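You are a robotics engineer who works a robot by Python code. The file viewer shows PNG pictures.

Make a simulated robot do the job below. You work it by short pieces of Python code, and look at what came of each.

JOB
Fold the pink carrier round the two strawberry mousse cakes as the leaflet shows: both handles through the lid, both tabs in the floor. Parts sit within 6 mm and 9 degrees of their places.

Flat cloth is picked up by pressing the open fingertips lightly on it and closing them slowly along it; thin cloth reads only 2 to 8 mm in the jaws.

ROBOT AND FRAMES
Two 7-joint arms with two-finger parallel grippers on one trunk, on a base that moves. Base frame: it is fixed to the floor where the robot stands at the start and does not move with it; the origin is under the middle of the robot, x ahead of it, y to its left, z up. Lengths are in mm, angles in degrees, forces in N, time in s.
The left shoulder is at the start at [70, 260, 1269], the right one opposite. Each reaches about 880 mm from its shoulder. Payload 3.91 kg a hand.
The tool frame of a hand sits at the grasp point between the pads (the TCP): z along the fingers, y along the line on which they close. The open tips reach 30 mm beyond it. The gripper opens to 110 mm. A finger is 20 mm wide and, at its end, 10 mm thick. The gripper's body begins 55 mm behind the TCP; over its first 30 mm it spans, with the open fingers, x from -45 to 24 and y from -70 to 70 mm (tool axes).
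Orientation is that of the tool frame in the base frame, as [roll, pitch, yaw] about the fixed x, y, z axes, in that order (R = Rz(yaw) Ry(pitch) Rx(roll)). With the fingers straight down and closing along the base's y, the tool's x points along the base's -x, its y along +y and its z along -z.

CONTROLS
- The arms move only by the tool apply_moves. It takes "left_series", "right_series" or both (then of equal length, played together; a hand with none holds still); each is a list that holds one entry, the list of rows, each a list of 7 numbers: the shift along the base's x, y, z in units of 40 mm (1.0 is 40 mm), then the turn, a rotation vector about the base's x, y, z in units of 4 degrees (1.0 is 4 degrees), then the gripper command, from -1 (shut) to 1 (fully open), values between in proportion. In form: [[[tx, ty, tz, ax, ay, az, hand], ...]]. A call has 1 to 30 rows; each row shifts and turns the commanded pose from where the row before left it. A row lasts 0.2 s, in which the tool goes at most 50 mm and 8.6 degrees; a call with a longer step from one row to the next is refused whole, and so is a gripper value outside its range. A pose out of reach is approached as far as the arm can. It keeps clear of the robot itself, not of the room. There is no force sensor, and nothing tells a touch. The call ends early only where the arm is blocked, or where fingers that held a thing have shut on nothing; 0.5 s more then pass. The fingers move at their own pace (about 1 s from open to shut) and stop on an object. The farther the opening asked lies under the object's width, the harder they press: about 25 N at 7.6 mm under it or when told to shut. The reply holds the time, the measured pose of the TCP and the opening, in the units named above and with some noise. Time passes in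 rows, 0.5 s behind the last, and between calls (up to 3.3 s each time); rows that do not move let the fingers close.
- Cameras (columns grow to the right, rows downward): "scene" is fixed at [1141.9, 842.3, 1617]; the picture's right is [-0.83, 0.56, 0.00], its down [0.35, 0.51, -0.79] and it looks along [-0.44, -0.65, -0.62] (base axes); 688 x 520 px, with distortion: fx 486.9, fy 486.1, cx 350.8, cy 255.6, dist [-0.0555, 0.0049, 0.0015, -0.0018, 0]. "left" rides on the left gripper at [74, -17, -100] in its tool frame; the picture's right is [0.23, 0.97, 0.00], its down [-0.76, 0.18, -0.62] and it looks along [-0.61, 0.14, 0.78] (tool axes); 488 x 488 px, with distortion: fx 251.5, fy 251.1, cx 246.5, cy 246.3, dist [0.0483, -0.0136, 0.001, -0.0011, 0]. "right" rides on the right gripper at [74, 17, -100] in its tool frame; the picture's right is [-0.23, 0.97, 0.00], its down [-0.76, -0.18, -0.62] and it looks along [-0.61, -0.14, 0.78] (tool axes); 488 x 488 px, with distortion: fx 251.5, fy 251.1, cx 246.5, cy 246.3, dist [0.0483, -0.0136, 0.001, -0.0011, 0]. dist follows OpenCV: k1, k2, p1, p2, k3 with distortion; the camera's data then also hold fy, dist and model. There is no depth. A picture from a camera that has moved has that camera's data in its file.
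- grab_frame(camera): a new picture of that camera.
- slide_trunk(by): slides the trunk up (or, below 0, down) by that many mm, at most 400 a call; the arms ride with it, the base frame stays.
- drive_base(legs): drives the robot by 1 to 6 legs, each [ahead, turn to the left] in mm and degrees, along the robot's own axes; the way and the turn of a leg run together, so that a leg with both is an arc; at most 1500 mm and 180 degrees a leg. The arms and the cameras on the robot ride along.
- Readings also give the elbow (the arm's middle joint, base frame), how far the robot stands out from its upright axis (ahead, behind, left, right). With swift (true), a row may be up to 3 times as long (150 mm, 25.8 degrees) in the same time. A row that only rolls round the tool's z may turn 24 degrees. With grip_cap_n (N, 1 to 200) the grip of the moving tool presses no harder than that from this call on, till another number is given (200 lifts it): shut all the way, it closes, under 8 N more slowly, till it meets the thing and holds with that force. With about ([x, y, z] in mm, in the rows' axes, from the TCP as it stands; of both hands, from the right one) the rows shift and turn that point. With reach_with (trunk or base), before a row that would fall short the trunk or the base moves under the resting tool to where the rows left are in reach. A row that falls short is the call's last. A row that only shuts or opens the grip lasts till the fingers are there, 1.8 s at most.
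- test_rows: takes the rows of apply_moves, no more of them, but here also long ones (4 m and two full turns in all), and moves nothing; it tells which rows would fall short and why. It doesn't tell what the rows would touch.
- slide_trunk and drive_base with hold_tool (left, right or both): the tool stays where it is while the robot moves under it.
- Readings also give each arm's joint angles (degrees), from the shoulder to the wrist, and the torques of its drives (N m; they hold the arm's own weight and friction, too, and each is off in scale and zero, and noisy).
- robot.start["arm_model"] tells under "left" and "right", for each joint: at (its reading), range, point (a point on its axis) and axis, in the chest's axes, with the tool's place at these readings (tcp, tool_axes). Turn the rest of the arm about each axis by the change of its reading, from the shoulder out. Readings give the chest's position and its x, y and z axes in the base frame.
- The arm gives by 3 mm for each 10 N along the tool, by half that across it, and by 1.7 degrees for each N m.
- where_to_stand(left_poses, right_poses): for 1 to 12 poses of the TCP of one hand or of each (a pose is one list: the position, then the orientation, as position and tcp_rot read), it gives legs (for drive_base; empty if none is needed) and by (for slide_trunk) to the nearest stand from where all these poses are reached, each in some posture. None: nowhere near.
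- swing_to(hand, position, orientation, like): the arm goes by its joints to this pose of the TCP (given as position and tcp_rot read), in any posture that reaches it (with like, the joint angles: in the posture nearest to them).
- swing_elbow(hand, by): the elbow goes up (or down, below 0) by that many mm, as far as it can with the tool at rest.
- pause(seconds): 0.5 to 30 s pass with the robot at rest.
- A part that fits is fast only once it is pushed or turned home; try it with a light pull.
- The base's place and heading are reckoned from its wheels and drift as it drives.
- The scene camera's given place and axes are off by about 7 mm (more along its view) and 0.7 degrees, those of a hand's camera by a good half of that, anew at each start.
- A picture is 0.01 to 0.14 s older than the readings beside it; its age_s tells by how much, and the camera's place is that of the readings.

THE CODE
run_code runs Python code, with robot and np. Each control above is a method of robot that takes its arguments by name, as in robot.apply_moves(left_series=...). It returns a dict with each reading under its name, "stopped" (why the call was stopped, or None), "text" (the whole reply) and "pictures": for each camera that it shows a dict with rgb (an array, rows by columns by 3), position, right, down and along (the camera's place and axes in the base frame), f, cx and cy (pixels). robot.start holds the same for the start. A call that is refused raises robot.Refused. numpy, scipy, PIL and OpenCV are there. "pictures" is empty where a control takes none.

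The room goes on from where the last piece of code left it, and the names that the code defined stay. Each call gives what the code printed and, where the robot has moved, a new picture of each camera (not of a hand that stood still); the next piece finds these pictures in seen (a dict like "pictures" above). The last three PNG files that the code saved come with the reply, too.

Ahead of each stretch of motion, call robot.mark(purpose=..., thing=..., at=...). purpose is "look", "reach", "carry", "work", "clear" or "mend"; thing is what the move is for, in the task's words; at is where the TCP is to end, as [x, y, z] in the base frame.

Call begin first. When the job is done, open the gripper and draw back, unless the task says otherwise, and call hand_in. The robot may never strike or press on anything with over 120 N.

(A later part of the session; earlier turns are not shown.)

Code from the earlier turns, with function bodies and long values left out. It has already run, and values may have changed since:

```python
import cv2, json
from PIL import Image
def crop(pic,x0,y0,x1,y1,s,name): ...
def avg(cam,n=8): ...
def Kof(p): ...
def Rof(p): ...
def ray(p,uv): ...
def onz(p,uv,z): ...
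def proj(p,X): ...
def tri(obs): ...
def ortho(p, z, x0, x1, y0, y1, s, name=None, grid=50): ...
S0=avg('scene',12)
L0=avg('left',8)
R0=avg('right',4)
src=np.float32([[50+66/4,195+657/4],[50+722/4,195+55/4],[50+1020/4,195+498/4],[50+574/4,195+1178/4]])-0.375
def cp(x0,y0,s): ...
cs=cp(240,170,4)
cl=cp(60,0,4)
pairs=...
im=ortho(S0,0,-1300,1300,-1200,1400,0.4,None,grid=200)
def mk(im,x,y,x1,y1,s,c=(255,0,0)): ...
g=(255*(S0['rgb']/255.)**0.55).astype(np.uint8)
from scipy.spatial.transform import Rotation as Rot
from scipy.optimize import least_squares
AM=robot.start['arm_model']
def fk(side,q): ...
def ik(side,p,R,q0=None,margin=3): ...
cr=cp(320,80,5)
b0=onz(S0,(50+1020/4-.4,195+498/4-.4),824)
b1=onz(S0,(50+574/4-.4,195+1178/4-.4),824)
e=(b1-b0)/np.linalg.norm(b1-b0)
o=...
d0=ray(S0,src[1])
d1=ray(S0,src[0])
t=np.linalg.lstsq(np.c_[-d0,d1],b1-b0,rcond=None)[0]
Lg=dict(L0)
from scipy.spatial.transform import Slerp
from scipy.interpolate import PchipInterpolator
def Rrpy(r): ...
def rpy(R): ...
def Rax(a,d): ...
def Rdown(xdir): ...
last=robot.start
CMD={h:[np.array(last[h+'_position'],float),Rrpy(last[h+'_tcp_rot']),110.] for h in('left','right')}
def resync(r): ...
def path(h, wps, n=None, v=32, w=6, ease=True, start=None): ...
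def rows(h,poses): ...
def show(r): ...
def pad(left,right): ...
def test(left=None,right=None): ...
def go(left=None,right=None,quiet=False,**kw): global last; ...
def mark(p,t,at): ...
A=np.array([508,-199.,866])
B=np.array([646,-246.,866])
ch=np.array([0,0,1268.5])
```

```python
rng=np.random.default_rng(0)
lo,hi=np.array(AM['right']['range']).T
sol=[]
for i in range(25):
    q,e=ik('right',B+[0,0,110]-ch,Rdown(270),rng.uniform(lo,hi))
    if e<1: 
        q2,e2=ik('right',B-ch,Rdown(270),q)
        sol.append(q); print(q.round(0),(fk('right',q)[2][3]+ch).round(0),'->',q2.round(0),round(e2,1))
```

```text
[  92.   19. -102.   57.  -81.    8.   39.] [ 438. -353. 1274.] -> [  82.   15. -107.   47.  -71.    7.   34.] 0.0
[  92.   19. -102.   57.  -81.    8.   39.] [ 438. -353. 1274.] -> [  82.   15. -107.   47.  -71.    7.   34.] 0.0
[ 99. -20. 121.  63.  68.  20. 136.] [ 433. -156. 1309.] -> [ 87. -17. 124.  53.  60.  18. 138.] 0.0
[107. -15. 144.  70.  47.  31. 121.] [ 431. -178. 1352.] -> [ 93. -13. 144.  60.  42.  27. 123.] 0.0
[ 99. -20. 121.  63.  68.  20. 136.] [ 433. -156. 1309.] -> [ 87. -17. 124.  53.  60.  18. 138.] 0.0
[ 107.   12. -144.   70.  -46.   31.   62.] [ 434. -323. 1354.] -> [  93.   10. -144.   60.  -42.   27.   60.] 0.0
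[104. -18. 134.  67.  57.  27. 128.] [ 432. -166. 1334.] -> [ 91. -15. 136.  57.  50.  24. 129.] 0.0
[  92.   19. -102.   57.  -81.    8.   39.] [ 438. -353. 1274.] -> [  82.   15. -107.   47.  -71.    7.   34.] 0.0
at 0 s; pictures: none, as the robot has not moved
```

```python
mark('reach','strawberry mousse cake',B)
last=robot.swing_to(hand='right',position=list(map(float,B+[0,0,125])),orientation=list(map(float,rpy(Rdown(270)))),like=[100,16,-125,64,-63,21,50])
CMD['right']=[B+[0,0,125],Rdown(270),110.]
show(last);print(last['text'])
R1=avg('right',6)
crop(R1,0,0,488,488,2.4,'r.png')
```

```text
t 4.5 stopped: None
left [500.2, 199.3, 1088.3] [-180.0, -0.1, -180.0] gap 109.8 err [ 0.2 -0.3 -0.2] q [111.6, 28.2, -106.3, 108.9, -78.3, 16.0, 169.7] tq [18.97, -1.35, 9.99, -0.21, -0.16, -0.2, 0.03]
right [648.0, -246.8, 991.2] [179.9, 0.0, -90.1] gap 109.9 err [ 2.  -0.8  0.2] q [100.8, 17.1, -122.1, 63.8, -68.0, 21.8, 48.0] tq [28.64, 0.53, 5.33, -1.75, -0.08, -0.06, -0.06]
time_s: 4.5
left_position: [500.2, 199.3, 1088.3]
left_tcp_rot: [-180.0, -0.1, -180.0]
left_finger_gap: 109.8
left_joint angles: [111.6, 28.2, -106.3, 108.9, -78.3, 16.0, 169.7]
left_joint torques: [18.97, -1.35, 9.99, -0.21, -0.16, -0.2, 0.03]
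left_elbow: [397.1, 413.5, 1391.1]
right_position: [648.0, -246.8, 991.2]
right_tcp_rot: [179.9, 0.0, -90.1]
right_finger_gap: 109.9
right_joint angles: [100.8, 17.1, -122.1, 63.8, -68.0, 21.8, 48.0]
right_joint torques: [28.64, 0.53, 5.33, -1.75, -0.08, -0.06, -0.06]
right_elbow: [434.1, -348.1, 1322.9]
trunk travel left (down, up): [-779.0, 161.0]
robot x, y, heading: [2.3, -1.9, -0.0]
stands out: [717.0, 284.0, 483.0, 431.0]
chest position: [0.7, -0.3, 1268.8]
chest axes: [[1.0, 0.0, -0.0002], [0.0, 1.0, 0.0003], [0.0002, -0.0003, 1.0]]
at 4 s; pictures: scene, right, r.png
```

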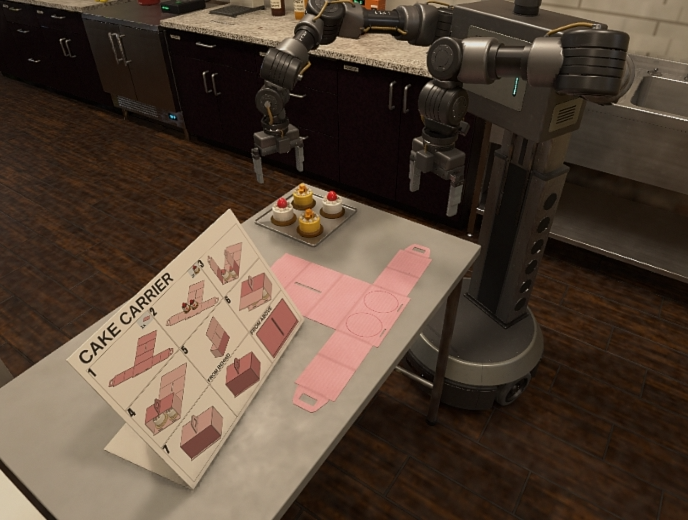

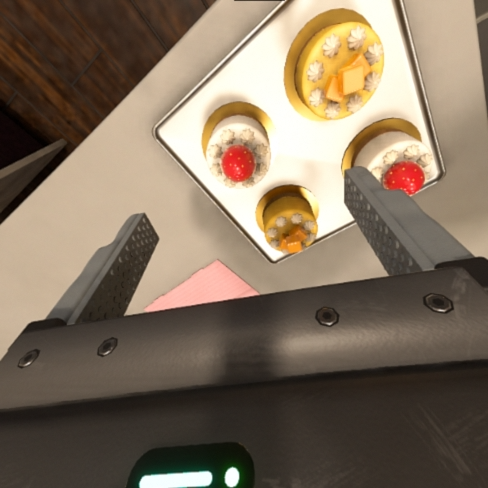

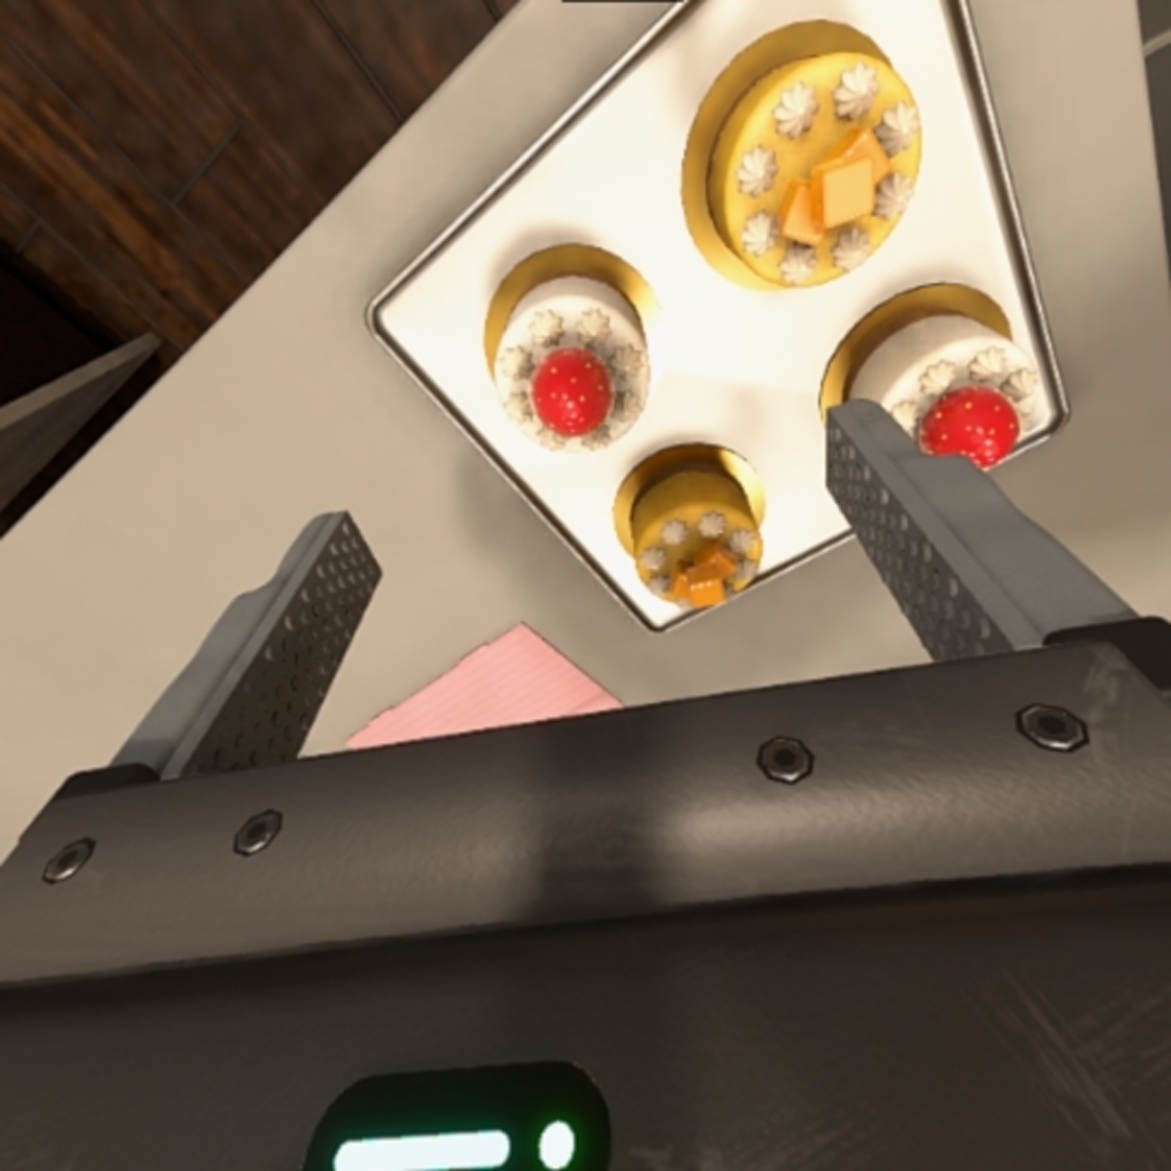

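```python
R1['tcp']=(np.array(last['right_position']),Rrpy(last['right_tcp_rot']));R1['hand']='right'
R0['tcp']=(np.array(robot.start['right_position']),Rrpy(robot.start['right_tcp_rot']));R0['hand']='right'
L0['tcp']=(np.array(robot.start['left_position']),Rrpy(robot.start['left_tcp_rot']));L0['hand']='left'
c1=cp(0,0,2.4)
print('berry B',tri([(S0,cs(168,132)),(R1,c1(571,392))]))
print('berry A',tri([(S0,cs(368,104)),(R0,cr(828,422)),(R1,c1(969,430))]))
print('front corner',tri([(S0,cs(186,332)),(R1,c1(523,622))]))
def circ(P):
    P=np.array(P)[:,:2];s=np.linalg.lstsq(np.c_[2*P,np.ones(len(P))],(P**2).sum(1),rcond=None)[0];return s[:2].round(1),round(np.sqrt(s[2]+s[0]**2+s[1]**2),1)
print('board',circ([onz(R1,c1(*uv),827) for uv in[(485,340),(505,275),(570,243),(630,263),(659,310)]]))
print('base',circ([onz(R1,c1(*uv),827) for uv in[(513,310),(540,283),(575,276),(610,287),(635,315)]]))
for p in (R1,L0):
    t,R=p['tcp']; print(proj(p,[t+R@np.array([x,y,30]) for x in(10,-10) for y in(-55,55)]).round(1))
crop(R1,110,150,400,270,5,'r.png');crop(L0,90,150,380,270,5,'l.png')
ortho(R1,823,450,860,-340,0,3,'o1.png')
```

```text
berry B (array([ 650.60598016, -245.3697979 ,  882.05043109]), [3.362988372574117, 3.3629883725739433])
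berry A (array([ 510.91648862, -196.62815721,  879.2989731 ]), [3.1191960542611246, 2.438647271500457, 4.35462834769523])
front corner (array([718.53449668, -99.7868609 , 825.42300234]), [3.2983178487106124, 3.2983178487107283])
board (array([ 653.7, -246.1]), np.float64(37.3))
base (array([ 655. , -242.7]), np.float64(29.7))
[[149.8 213.4]
 [339.4 173.3]
 [164.3 239.5]
 [339.3 205.5]]
[[149.4 171.7]
 [341.4 212.6]
 [149.8 204.5]
 [327.  238.9]]
at 4 s; pictures: r.png, l.png, o1.png
```

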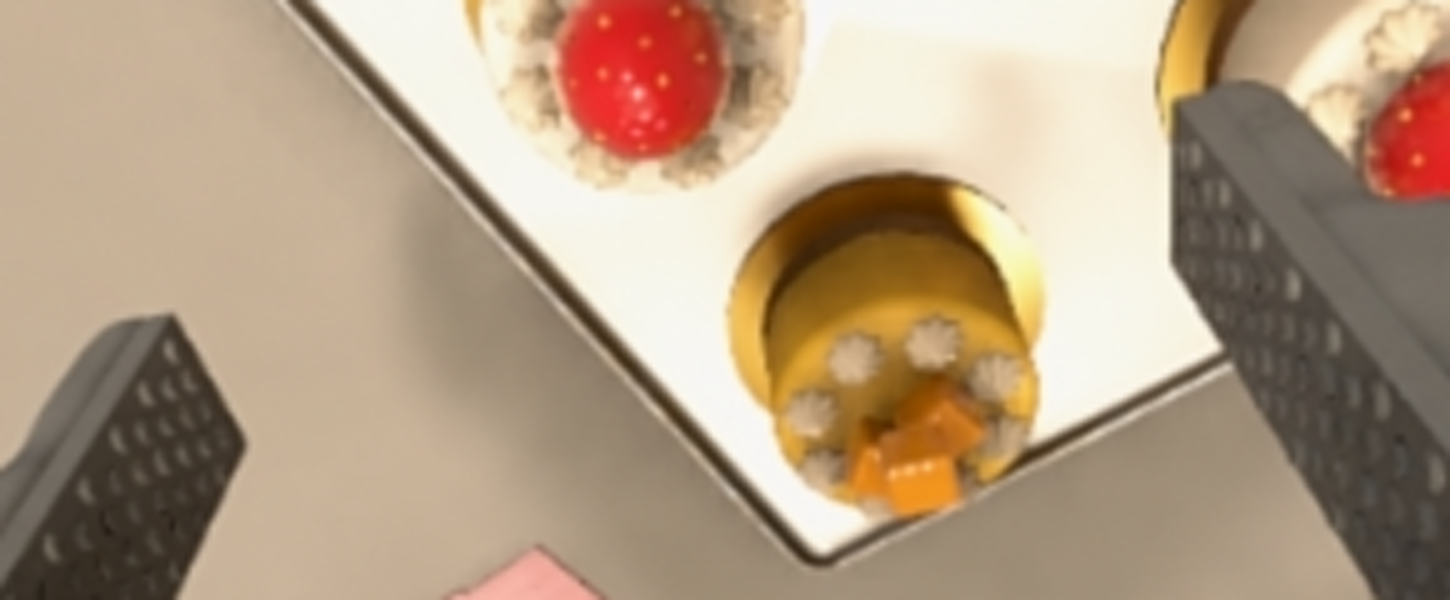

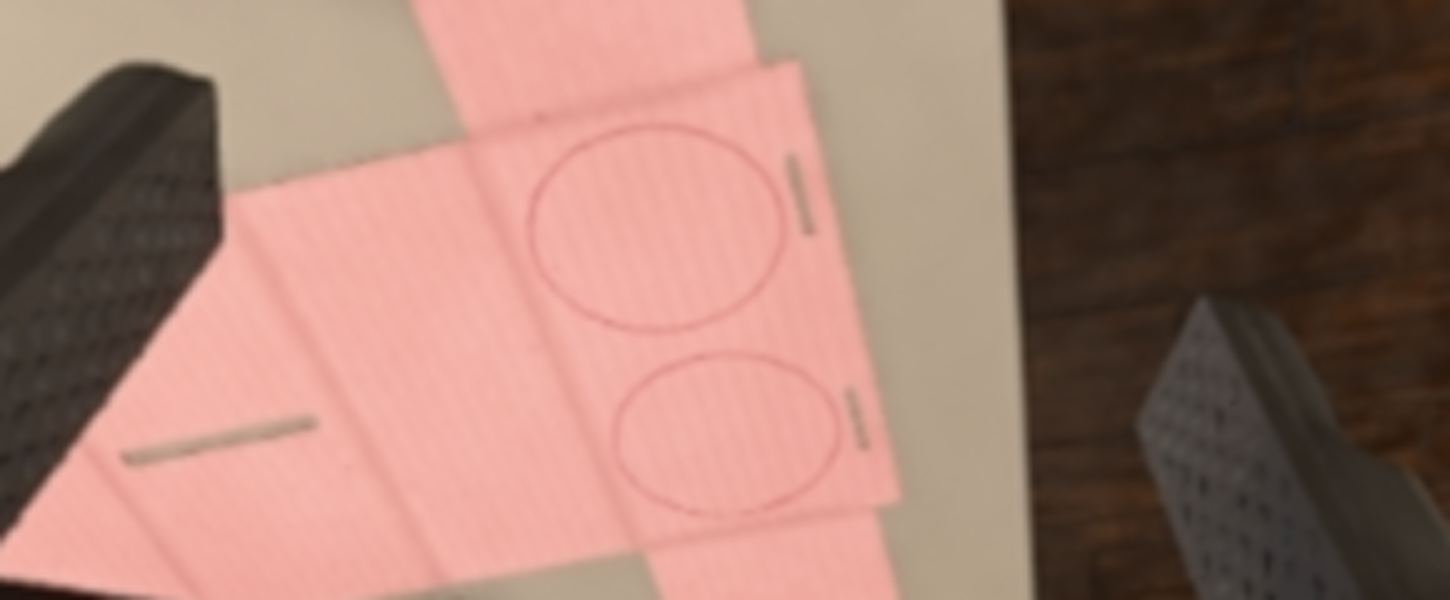

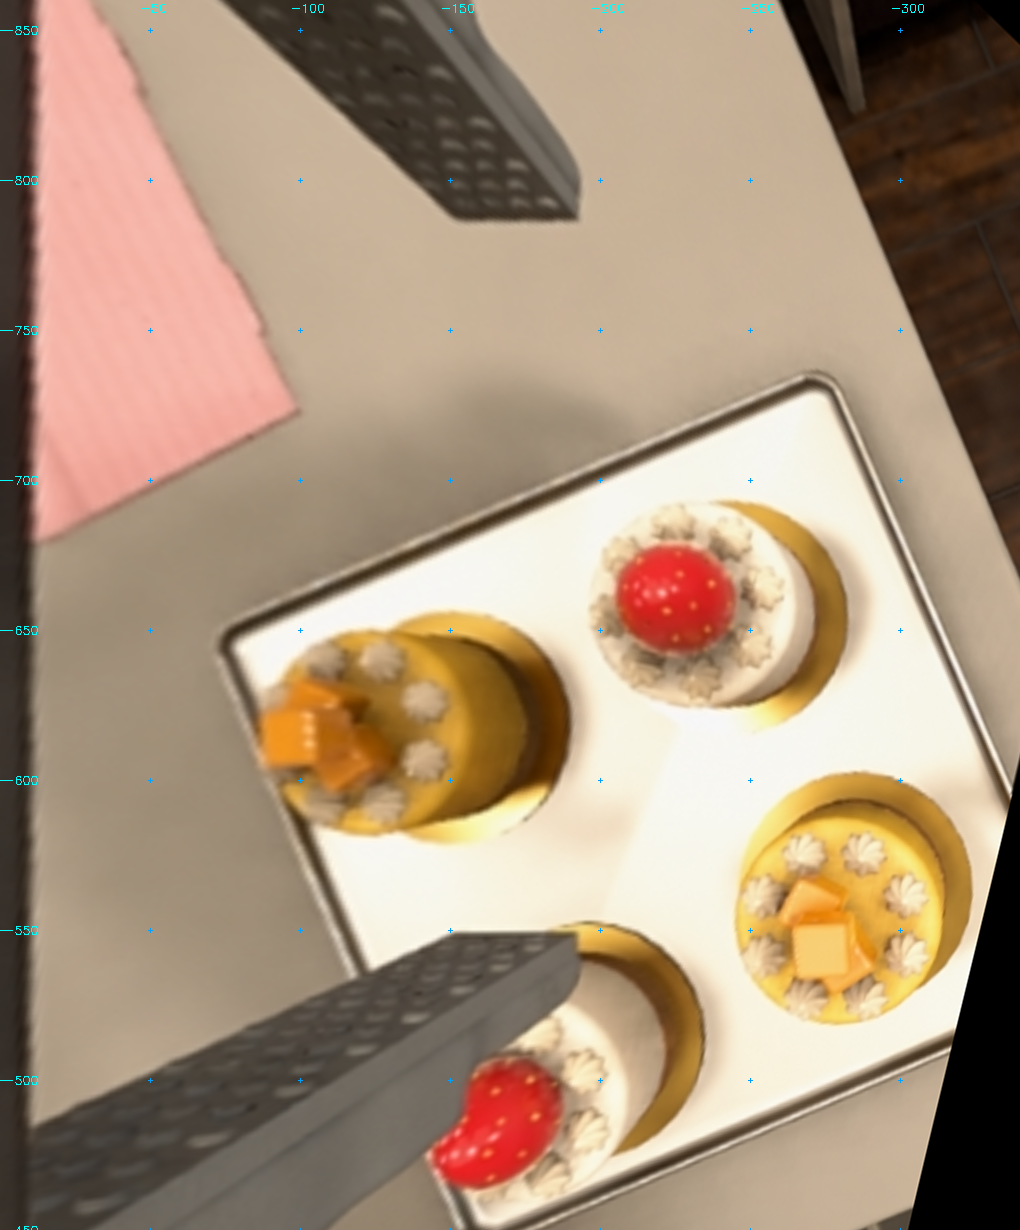

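```python
def snap(h,n=6):
    p=avg(h,n)
    if h!='scene':
        p['tcp']=(np.array(last[h+'_position'],float),Rrpy(last[h+'_tcp_rot']));p['hand']=h;p['gap']=last[h+'_finger_gap']
    else:
        p['hands']={k:(np.array(last[k+'_position'],float),Rrpy(last[k+'_tcp_rot']),last[k+'_finger_gap']) for k in('left','right')}
    return p
S1=snap('scene')
CMD['right'][0]=np.array(last['right_position'],float)
B=np.array([652,-245.,865])
mark('reach','strawberry mousse cake',B)
go(right=path('right',[(B+[0,0,70],None,82),(B,)],v=22))
R2=snap('right');S2=snap('scene');crop(R2,0,0,488,488,2.4,'r.png');crop(S2,240,140,370,250,8,'s.png')
```

```text
t 6.3 stopped: None
left [500.3, 199.6, 1088.3] [-180.0, -0.1, -180.0] gap 109.8 err [ 0.3  0.  -0.2] q [111.6, 28.2, -106.3, 108.9, -78.3, 16.0, 169.7] tq [19.25, -1.61, 10.06, -0.23, -0.15, -0.2, 0.05]
right [649.4, -244.6, 865.0] [179.7, 0.0, -90.0] gap 81.3 err [-2.6  0.4 -0. ] q [86.6, 12.5, -124.5, 50.5, -59.7, 19.0, 44.1] tq [30.09, 0.02, 4.6, -2.47, -0.05, 0.03, -0.01]
at 6 s; pictures: scene, right, r.png, s.png
```

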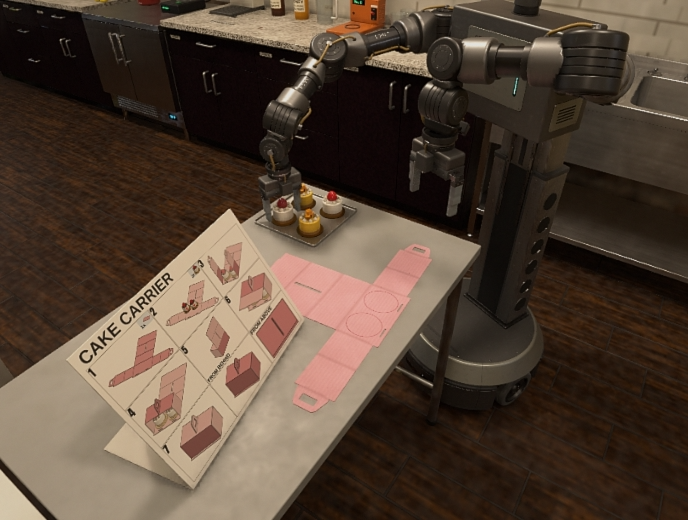

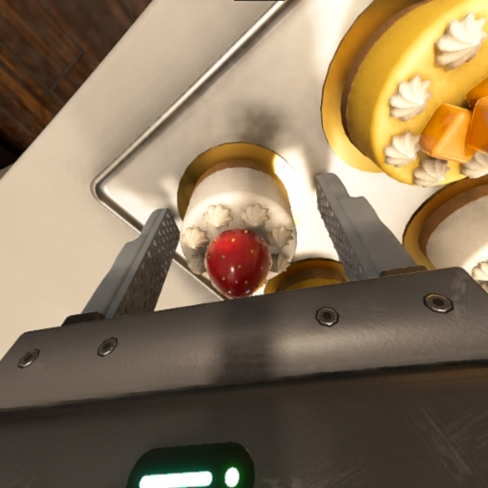

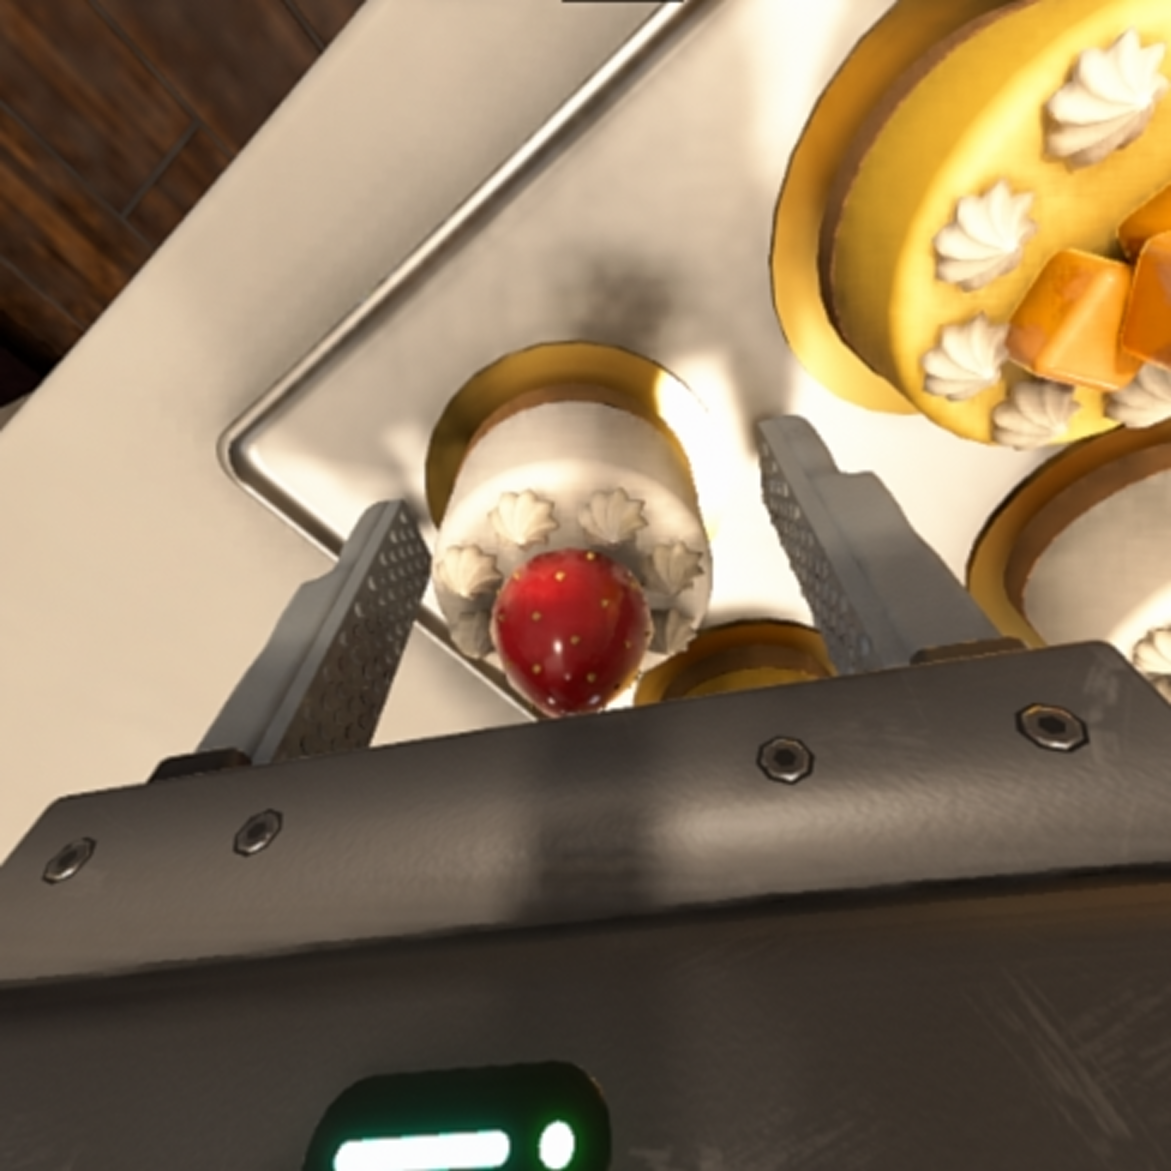

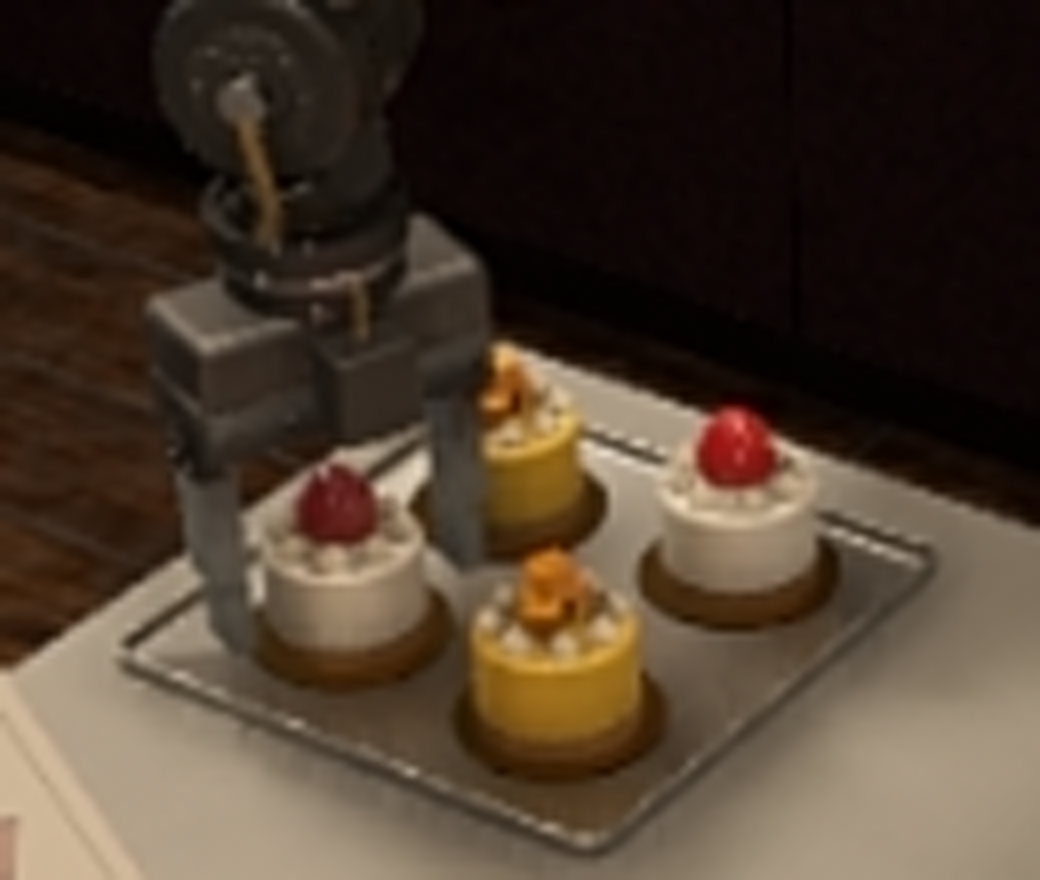

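```python
CMD['right'][0]=np.array([650,-244.3,864.8])
print('tips',[onz(R2,c1(*uv),835).round(1) for uv in[(402,499),(431,558),(759,423),(764,497)]])
print('tips110',[(onz(R1,uv,961.2)-R1['tcp'][0]).round(1) for uv in[(144.4,212.2),(158.8,238.3),(344.2,169.6),(344,201.8)]])
for z in(820,824,828,832):
    print(z,'board',circ([onz(R2,c1(*uv),z) for uv in[(425,480),(440,420),(490,365),(575,341),(650,361),(705,410)]]),circ([onz(R1,c1(*uv),z) for uv in[(485,340),(505,275),(570,243),(630,263),(659,310)]]))
print(tri([(R1,c1(571,392)),(R2,c1(571,630))]),tri([(R1,c1(758,172)),(R2,c1(985,237))]),tri([(R1,c1(367,318)),(R2,c1(218,450))]))
```

```text
tips [array([ 695. , -255.9,  835. ]), array([ 695. , -237.7,  835. ]), array([ 608.5, -255.7,  835. ]), array([ 608.3, -236.1,  835. ])]
tips110 [array([ 57.6, -11.6, -30. ]), array([ 57.9,   8.2, -30. ]), array([-57.5, -11.4, -30. ]), array([-57.7,   8.3, -30. ])]
820 board (array([ 655.5, -238.6]), np.float64(40.6)) (array([ 654.4, -244.1]), np.float64(38.3))
824 board (array([ 654.9, -240.8]), np.float64(39.4)) (array([ 654. , -245.3]), np.float64(37.7))
828 board (array([ 654.3, -243. ]), np.float64(38.3)) (array([ 653.6, -246.4]), np.float64(37.2))
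832 board (array([ 653.7, -245.1]), np.float64(37.2)) (array([ 653.3, -247.5]), np.float64(36.6))
(array([ 653.32243536, -247.7416045 ,  884.91520101]), [0.026160428991146543, 0.026160428991091764]) (array([ 585.19188798, -293.24164088,  872.96942346]), [0.4979362203277453, 0.4979362203277052]) (array([ 730.50607944, -276.57342701,  834.38705638]), [0.3020490015753409, 0.30204900157535786])
at 6 s; pictures: none, as the robot has not moved
```

```python
def grip(h,g): return [[CMD[h][0].copy(),CMD[h][1].copy(),g]]
B=np.array([651.6,-244.5,864.8])
mark('reach','strawberry mousse cake',B)
pp=path('right',[(B,None,68)],n=1)
go(right=pp+[[B,pp[-1][1],0]],grip_cap_n=4)
R3=snap('right')
```

```text
t 8.5 stopped: None
left [500.2, 199.8, 1088.2] [-180.0, -0.1, -180.0] gap 109.8 err [ 0.2  0.2 -0.3] q [111.6, 28.2, -106.3, 108.9, -78.3, 16.0, 169.7] tq [19.22, -1.48, 9.91, 0.0, -0.15, -0.18, 0.05]
right [652.5, -244.2, 864.6] [179.9, -0.2, -90.0] gap 55.2 err [ 0.9  0.3 -0.2] q [86.6, 12.2, -124.7, 49.8, -59.7, 19.1, 43.9] tq [29.59, 0.63, 4.35, -2.45, 0.02, 0.03, -0.06]
at 8 s; pictures: scene, right
```

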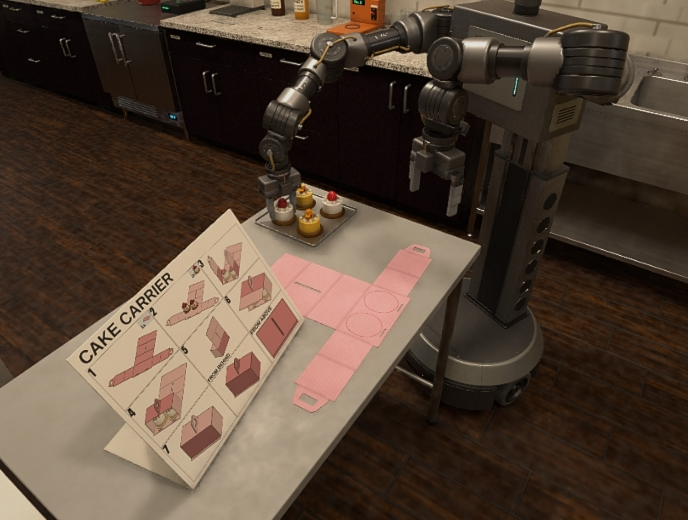

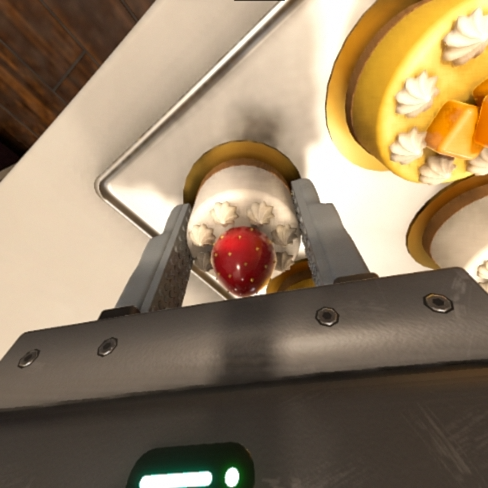

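```python
mark('carry','strawberry mousse cake',[480,-190,985])
pr=path('right',[(B+[0,0,50],),(B+[-25,5,100],),([480,-190,985],)],v=24)
pl=path('left',[([510,205,985],Rdown(90),82)],n=len(pr))
print(len(pr)); 
if np.abs(np.array(rows('left',pl))[:,5]).max()>2.1:
    pr=path('right',[(B+[0,0,50],),(B+[-25,5,100],),([480,-190,985],)],n=15);pl=path('left',[([510,205,985],Rdown(90),82)],n=15)
go(pl,pr,grip_cap_n=4)
L1=snap('left');R4=snap('right');S3=snap('scene');crop(L1,0,0,488,488,2.4,'l.png')
```

```text
13
t 11.8 stopped: None
left [510.9, 205.6, 984.3] [-179.8, 0.3, 90.2] gap 81.0 err [ 0.9  0.6 -0.7] q [107.1, 24.7, -123.0, 105.8, -61.1, 8.4, 78.9] tq [20.55, -0.7, 9.53, 0.66, -0.12, -0.31, 0.1]
right [478.8, -189.8, 985.4] [180.0, -0.1, -89.9] gap 50.3 err [-1.2  0.2  0.4] q [101.6, 26.4, -112.3, 112.0, -70.5, 3.3, 84.0] tq [24.25, 0.51, 7.58, -0.36, -0.11, 0.02, -0.11]
at 12 s; pictures: scene, right, left, l.png
```

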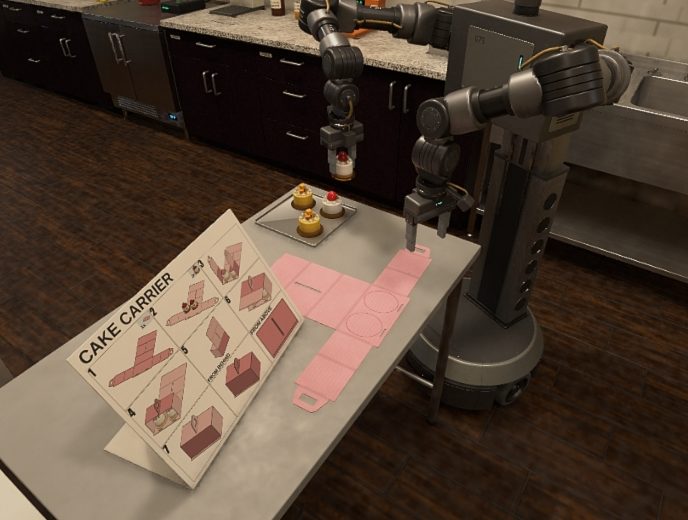

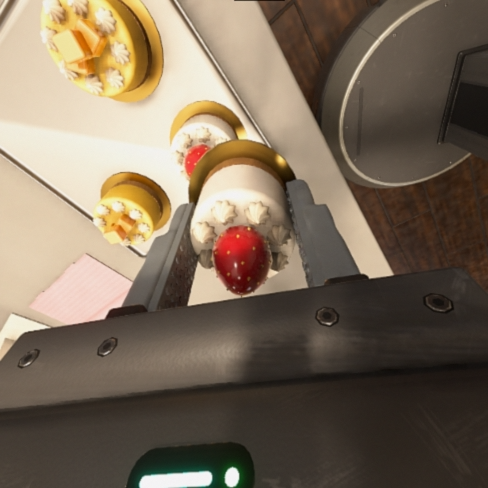

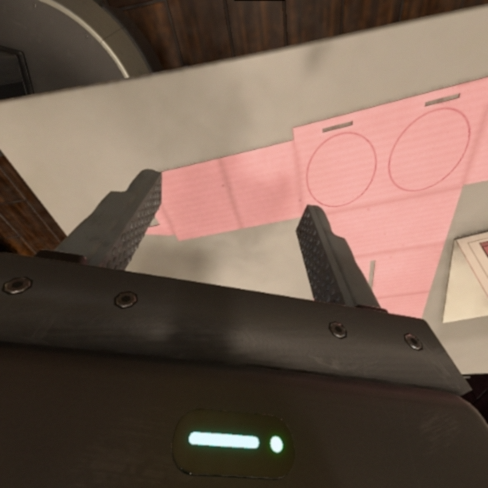

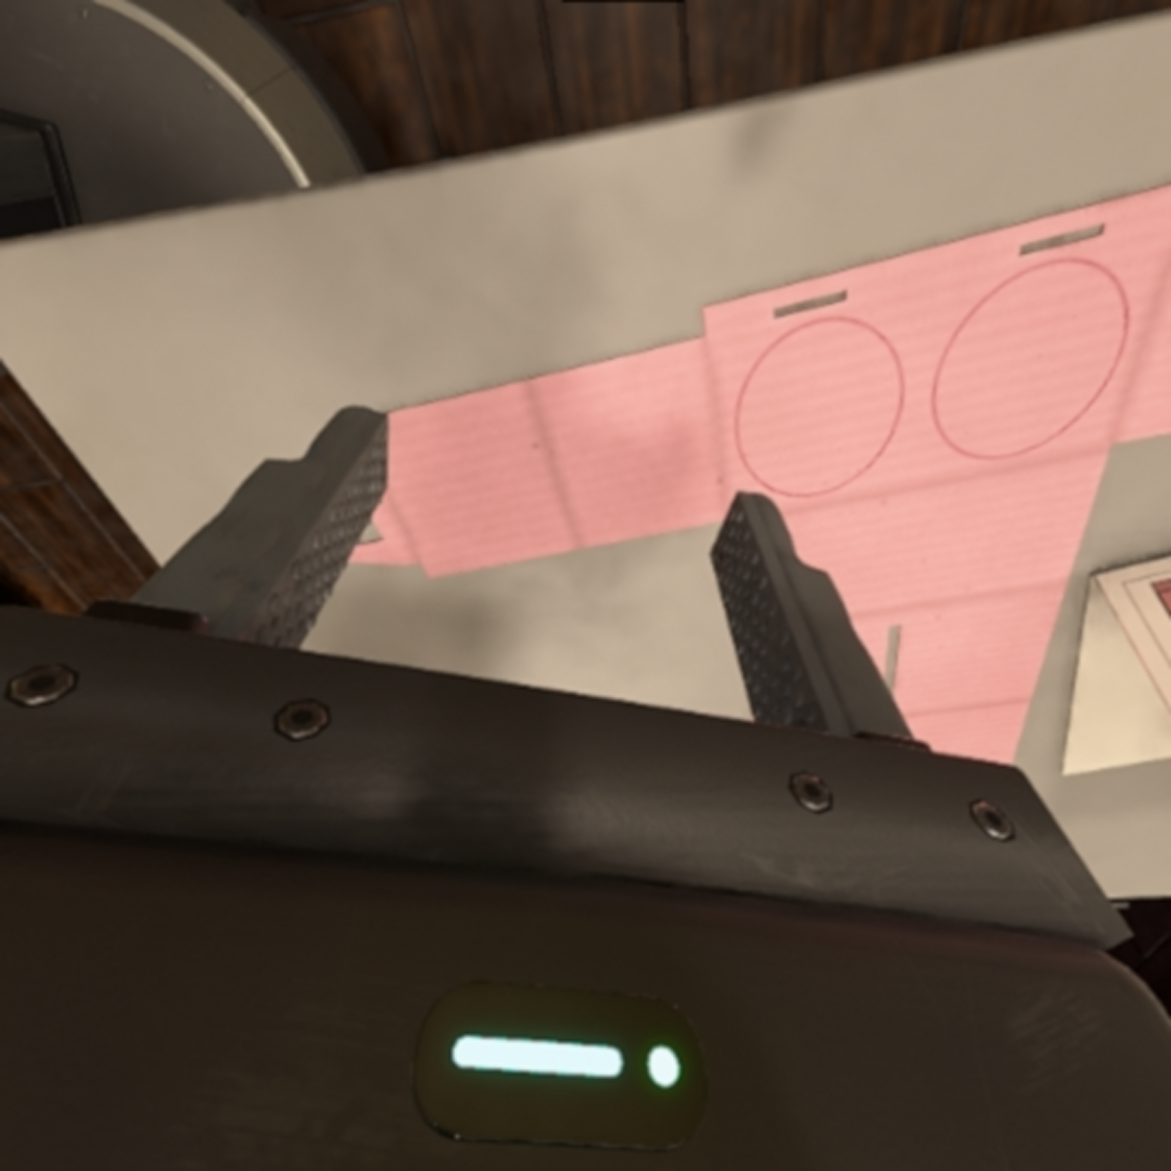

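```python
R5=snap('right')
im=np.hstack([p['rgb'][125:315,165:325] for p in(R2,R3,R4,R5)]);crop(im,0,0,640,190,3,'r.png')
crop(S3,310,130,380,200,10,'s.png')
print(robot.grab_frame(camera='right')['text'])
for z in(868,872,876): print(z,circ([onz(R2,c1(*uv),z) for uv in[(432,570),(450,510),(500,470),(570,457),(640,468),(695,515),(712,570),(700,630),(445,635)]]))
```

```text
taken
868 (array([ 654.5, -243.8]), np.float64(29.7))
872 (array([ 653.6, -246.8]), np.float64(28.5))
876 (array([ 652.7, -249.9]), np.float64(27.3))
at 12 s; pictures: r.png, s.png
```

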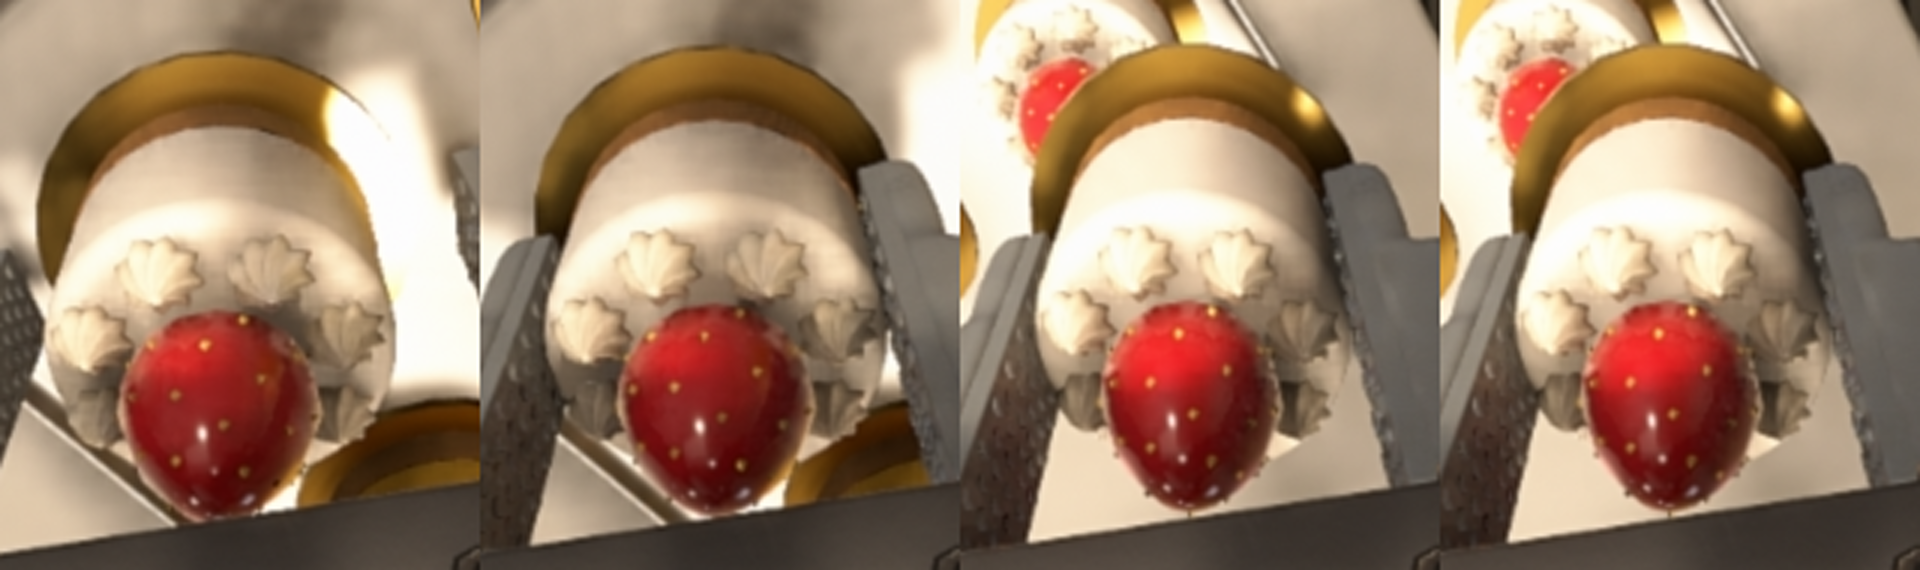

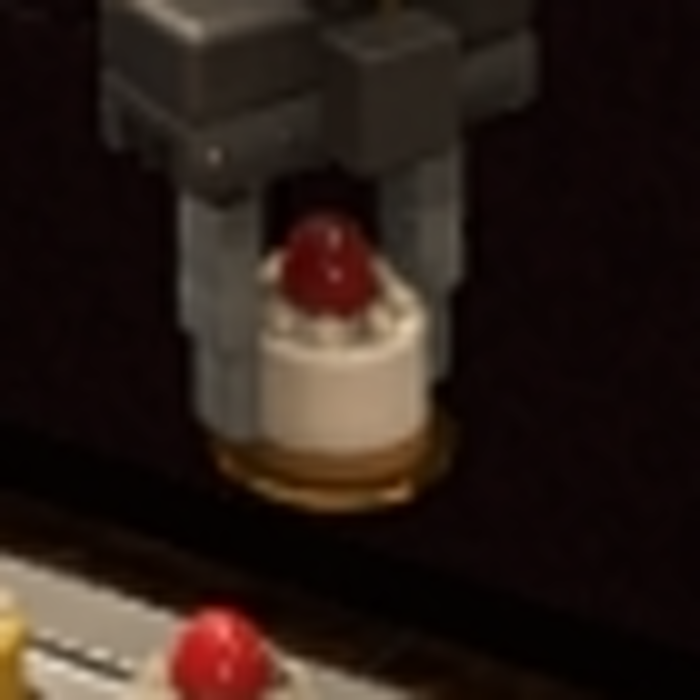

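```python
mark('carry','strawberry mousse cake',CMD['right'][0])
go(right=grip('right',0),grip_cap_n=2.5)
def drive(legs):
    global last
    x0,y0,h0=last['robot x, y, heading']
    last=robot.drive_base(legs=legs)
    x1,y1,h1=last['robot x, y, heading']; Q=Rax([0,0,1],h1-h0)
    for h in CMD:
        CMD[h][0]=Q@(CMD[h][0]-[x0,y0,0])+[x1,y1,0]; CMD[h][1]=Q@CMD[h][1]
    show(last);print(last['robot x, y, heading'],last['chest position'])
A=np.array([514.5,-199.,865])
turn=np.degrees(np.arctan2(A[1]+2,A[0]-2)-np.arctan2(207,508));print(turn)
if last['right_finger_gap']>48:
    mark('reach','strawberry mousse cake',A)
    drive([[0,float(turn)]])
    L2=snap('left');R6=snap('right');S4=snap('scene');crop(L2,0,0,488,488,2.4,'l.png')
```

```text
t 12.1 stopped: None
left [511.0, 205.3, 984.4] [-179.8, 0.3, 90.4] gap 81.0 err [ 1.   0.3 -0.6] q [107.1, 24.8, -123.0, 105.9, -61.1, 8.4, 79.0] tq [20.77, -0.65, 9.49, 0.47, -0.15, -0.22, 0.1]
right [479.0, -190.1, 985.2] [179.9, -0.1, -90.0] gap 50.3 err [-1.  -0.1  0.2] q [101.6, 26.5, -112.3, 111.9, -70.5, 3.4, 83.9] tq [23.99, 0.13, 7.37, -0.71, -0.02, -0.05, -0.1]
-43.1962012620648
t 14.7 stopped: None
left [513.5, -199.5, 984.2] [180.0, 0.0, 46.8] gap 81.0 err [ 4.1 -0.6 -0.8] q [107.9, 24.2, -124.3, 106.1, -60.1, 8.4, 79.1] tq [20.5, -1.06, 9.48, 0.02, -0.15, -0.13, 0.02]
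right [222.0, -467.0, 985.8] [180.0, -0.2, -133.0] gap 50.3 err [ 5.8 -1.7  0.8] q [101.7, 26.3, -112.2, 111.8, -70.6, 3.5, 84.0] tq [24.05, -0.15, 7.06, -0.32, -0.11, -0.07, -0.08]
[-1.7, -0.5, -43.4] [1.0, 0.9, 1268.4]
at 15 s; pictures: scene, right, left, l.png
```

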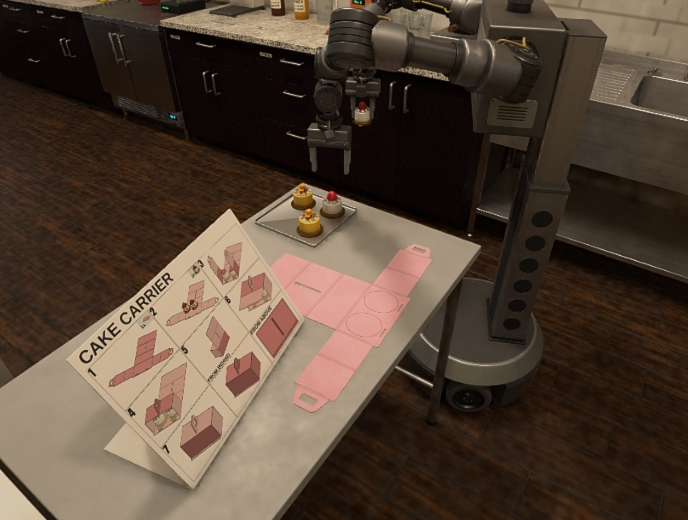

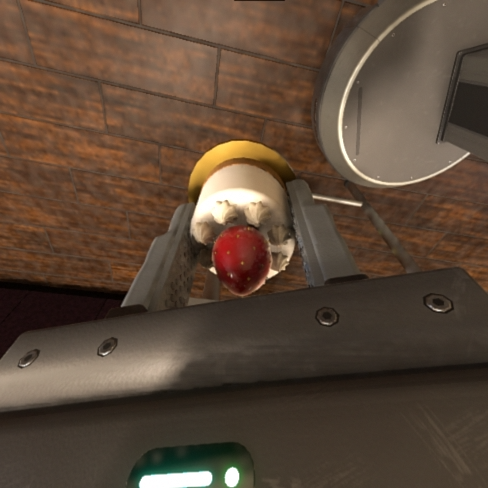

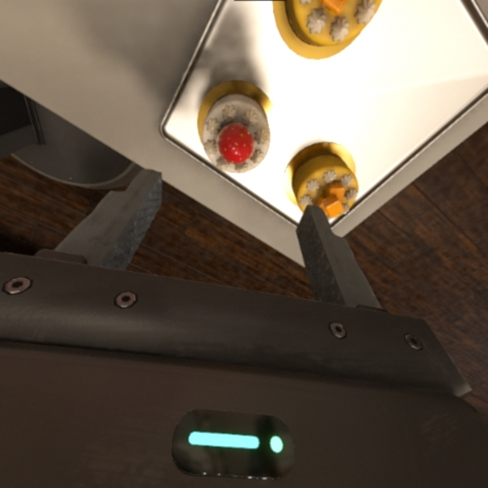

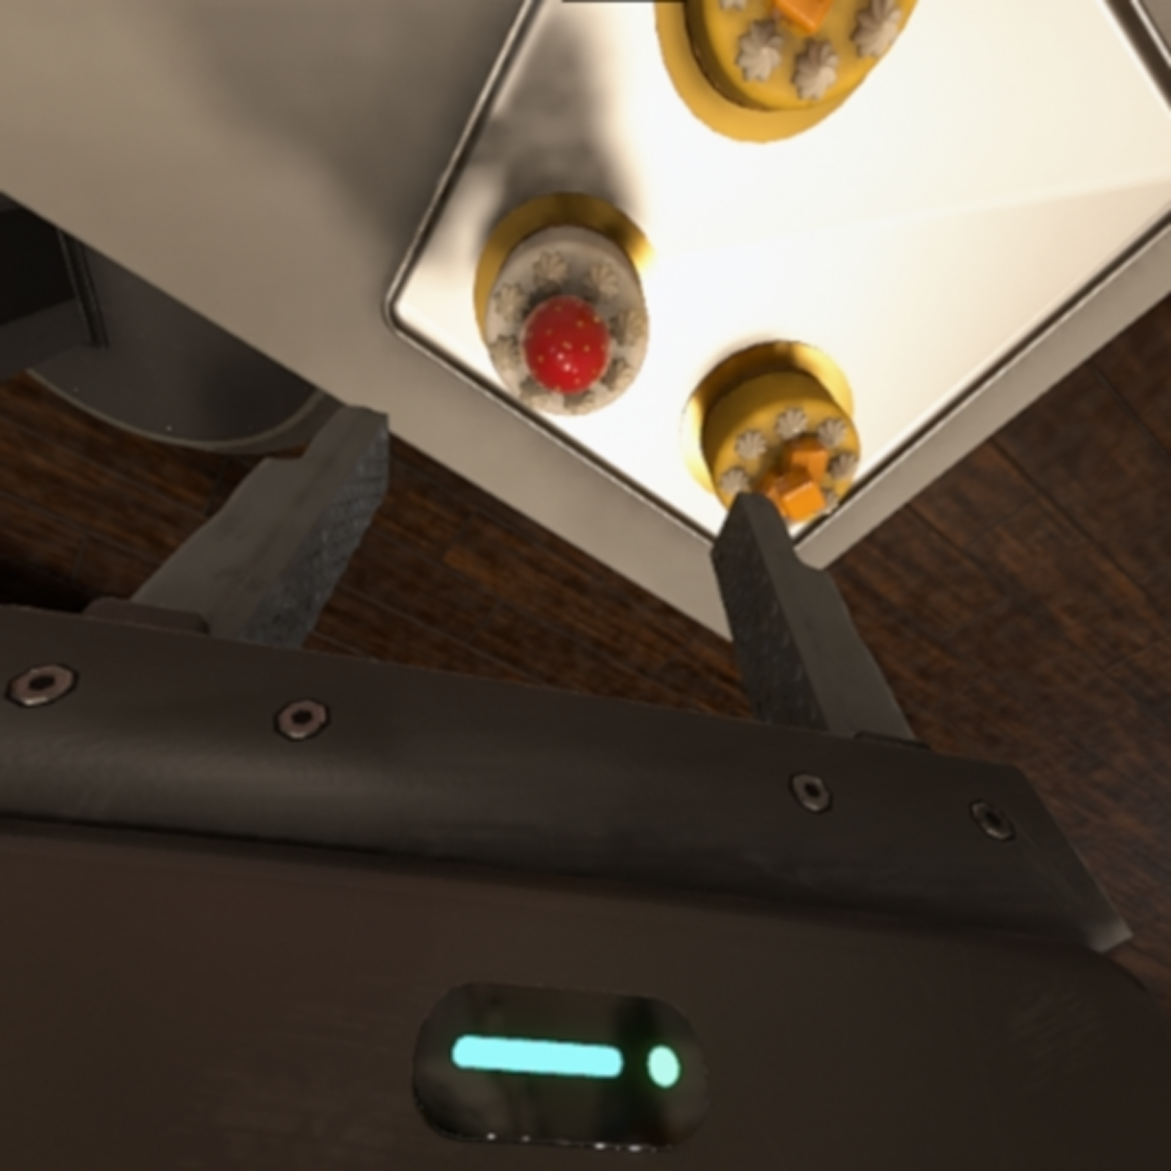

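```python
for h in CMD: CMD[h][0]=CMD[h][0]+[4.5,-1,0]
def cor(p,x):
    # camera with mount correction x=(dpos in camera axes, drot deg in camera axes)
    q=dict(p);R=Rof(p);q['position']=np.array(p['position'])+R.T@x[:3]
    R2_=Rot.from_rotvec(np.radians(x[3:6])).as_matrix().T@R
    q['right'],q['down'],q['along']=R2_;return q
S0['hand']='scene'
obs={}
for k,(a,b) in pairs.items(): obs[k]=[(S0,cs(*a)),(L0,cl(*b))]
obs['floor near-left'].append((L1,c1(702,305)));obs['top near R'].append((L1,c1(429,577)));obs['floor far R'].append((L1,c1(1112,443)));obs['slot b'].append((L1,c1(896,625)))
obs['s1']=[(S0,cs(641,551)),(L0,cl(760,757)),(L1,c1(810,305))]
obs['s2']=[(S0,cs(572,652)),(L0,cl(805,936)),(L1,c1(1062,240))]
obs['dot']=[(L0,cl(573,425)),(L1,c1(536,444)),(S0,cs(678,412))]
flat=list(obs)+['fc']
obs['fc']=[(S0,cs(186,332)),(R1,c1(523,622)),(R4,(86.5,254))]
obs['bB']=[(S0,cs(168,132)),(R1,c1(571,392)),(R2,c1(571,628))]
obs['bA']=[(S0,cs(368,104)),(R0,cr(828,422)),(R1,c1(969,430)),(L2,c1(566,344))]
obs['ro']=[(R1,c1(758,172)),(R2,c1(985,237)),(L2,c1(832,432))]
tips=[(R1,109.9,[(144.4,212.2),(158.8,238.3),(344.2,169.6),(344,201.8)]),(R2,81.3,[c1(*uv) for uv in[(402,499),(431,558),(759,423),(764,497)]]),
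 (L0,109.8,[(152.4,165.6),(154.2,197.8),(350.6,208.6),(337,234.4)]),(L1,81.0,[c1(*uv) for uv in[(387,414),(388,487),(738,491),(710,552)]])]
names=list(obs);X0=np.array([tri(obs[k])[0] for k in names]);ci={'scene':0,'left':1,'right':2}
def res(x):
    C=x[:18].reshape(3,6);zt=x[18];dg,hw=x[19:21];X=x[21:].reshape(-1,3);r=[]
    for i,k in enumerate(names):
        for p,uv in obs[k]: r+=list((proj(cor(p,C[ci[p['hand']]]),X[i])[0]-uv)/(0.5 if p['hand']=='scene' else 0.9))
        if k in flat:r.append((X[i,2]-zt)/0.3)
    for p,g,uvs in tips:
        t,R=p['tcp'];T=[t+R@np.array([a*hw,b*(g+dg)/2,30]) for b in(-1,1) for a in(1,-1)]
        r+=list(((proj(cor(p,C[ci[p['hand']]]),T)-np.array(uvs))/1.2).ravel())
    r+=list(C[0]/[5,5,9,.5,.5,.5])+list(C[1]/[2.5,2.5,5,.3,.3,.3])+list(C[2]/[2.5,2.5,5,.3,.3,.3])+[dg/2,(hw-10)/1]
    return np.array(r)
s=least_squares(res,np.r_[np.zeros(18),823,0,10,X0.ravel()],loss='soft_l1')
CAL={k:s.x[:18].reshape(3,6)[i] for k,i in ci.items()}
print({k:v.round(2) for k,v in CAL.items()},s.x[18:21],np.sqrt(np.mean(s.fun**2)))
print(np.sqrt(np.diag(np.linalg.inv(s.jac.T@s.jac)))[:21].round(2))
for k,X in zip(names,s.x[21:].reshape(-1,3)):print(k,X.round(1))
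def C(p): return cor(p,CAL[p.get('hand','scene')])
print(onz(C(L2),c1(566,344),880),circ([onz(C(L2),c1(*uv),826) for uv in[(474,290),(490,232),(530,199),(570,191),(620,208),(655,255)]]))
```

```text
{'scene': array([-1.51,  0.66,  7.32, -0.43, -0.04, -0.01]), 'left': array([5.48, 2.26, 6.58, 0.13, 0.17, 0.06]), 'right': array([ 6.20e-01, -1.06e+00,  1.05e+01, -2.60e-01,  3.50e-01,  1.00e-02])} [818.09661413  -0.9567939    9.11003901] 2.8177783194626693
[4.3  4.39 5.68 0.21 0.2  0.21 0.94 0.47 1.98 0.21 0.2  0.16 0.91 0.75
 2.17 0.28 0.24 0.2  1.83 1.29 0.24]
floor near-left [558.3 223.9 818.1]
floor far-left [713.4 300.8 818.1]
top near L [419.7 141.2 818.1]
top near R [460.8  60.4 818.1]
floor near R [603.8 133.2 818.1]
floor far R [758.4 210.2 818.1]
slot a [757.7  22.4 818. ]
slot b [724.1  87.9 818.1]
s1 [599.5 234.1 818.1]
s2 [679.6 274.8 818.1]
dot [503.3 150.3 818.1]
fc [720.  -92.2 818.1]
bB [ 653.8 -239.3  873.2]
bA [ 515.2 -191.1  870.8]
ro [ 581.7 -284.7  856.7]
[ 517.26217917 -187.16353397  880.        ] (array([ 516.2, -188. ]), np.float64(36.5))
at 15 s; pictures: none, as the robot has not moved
```

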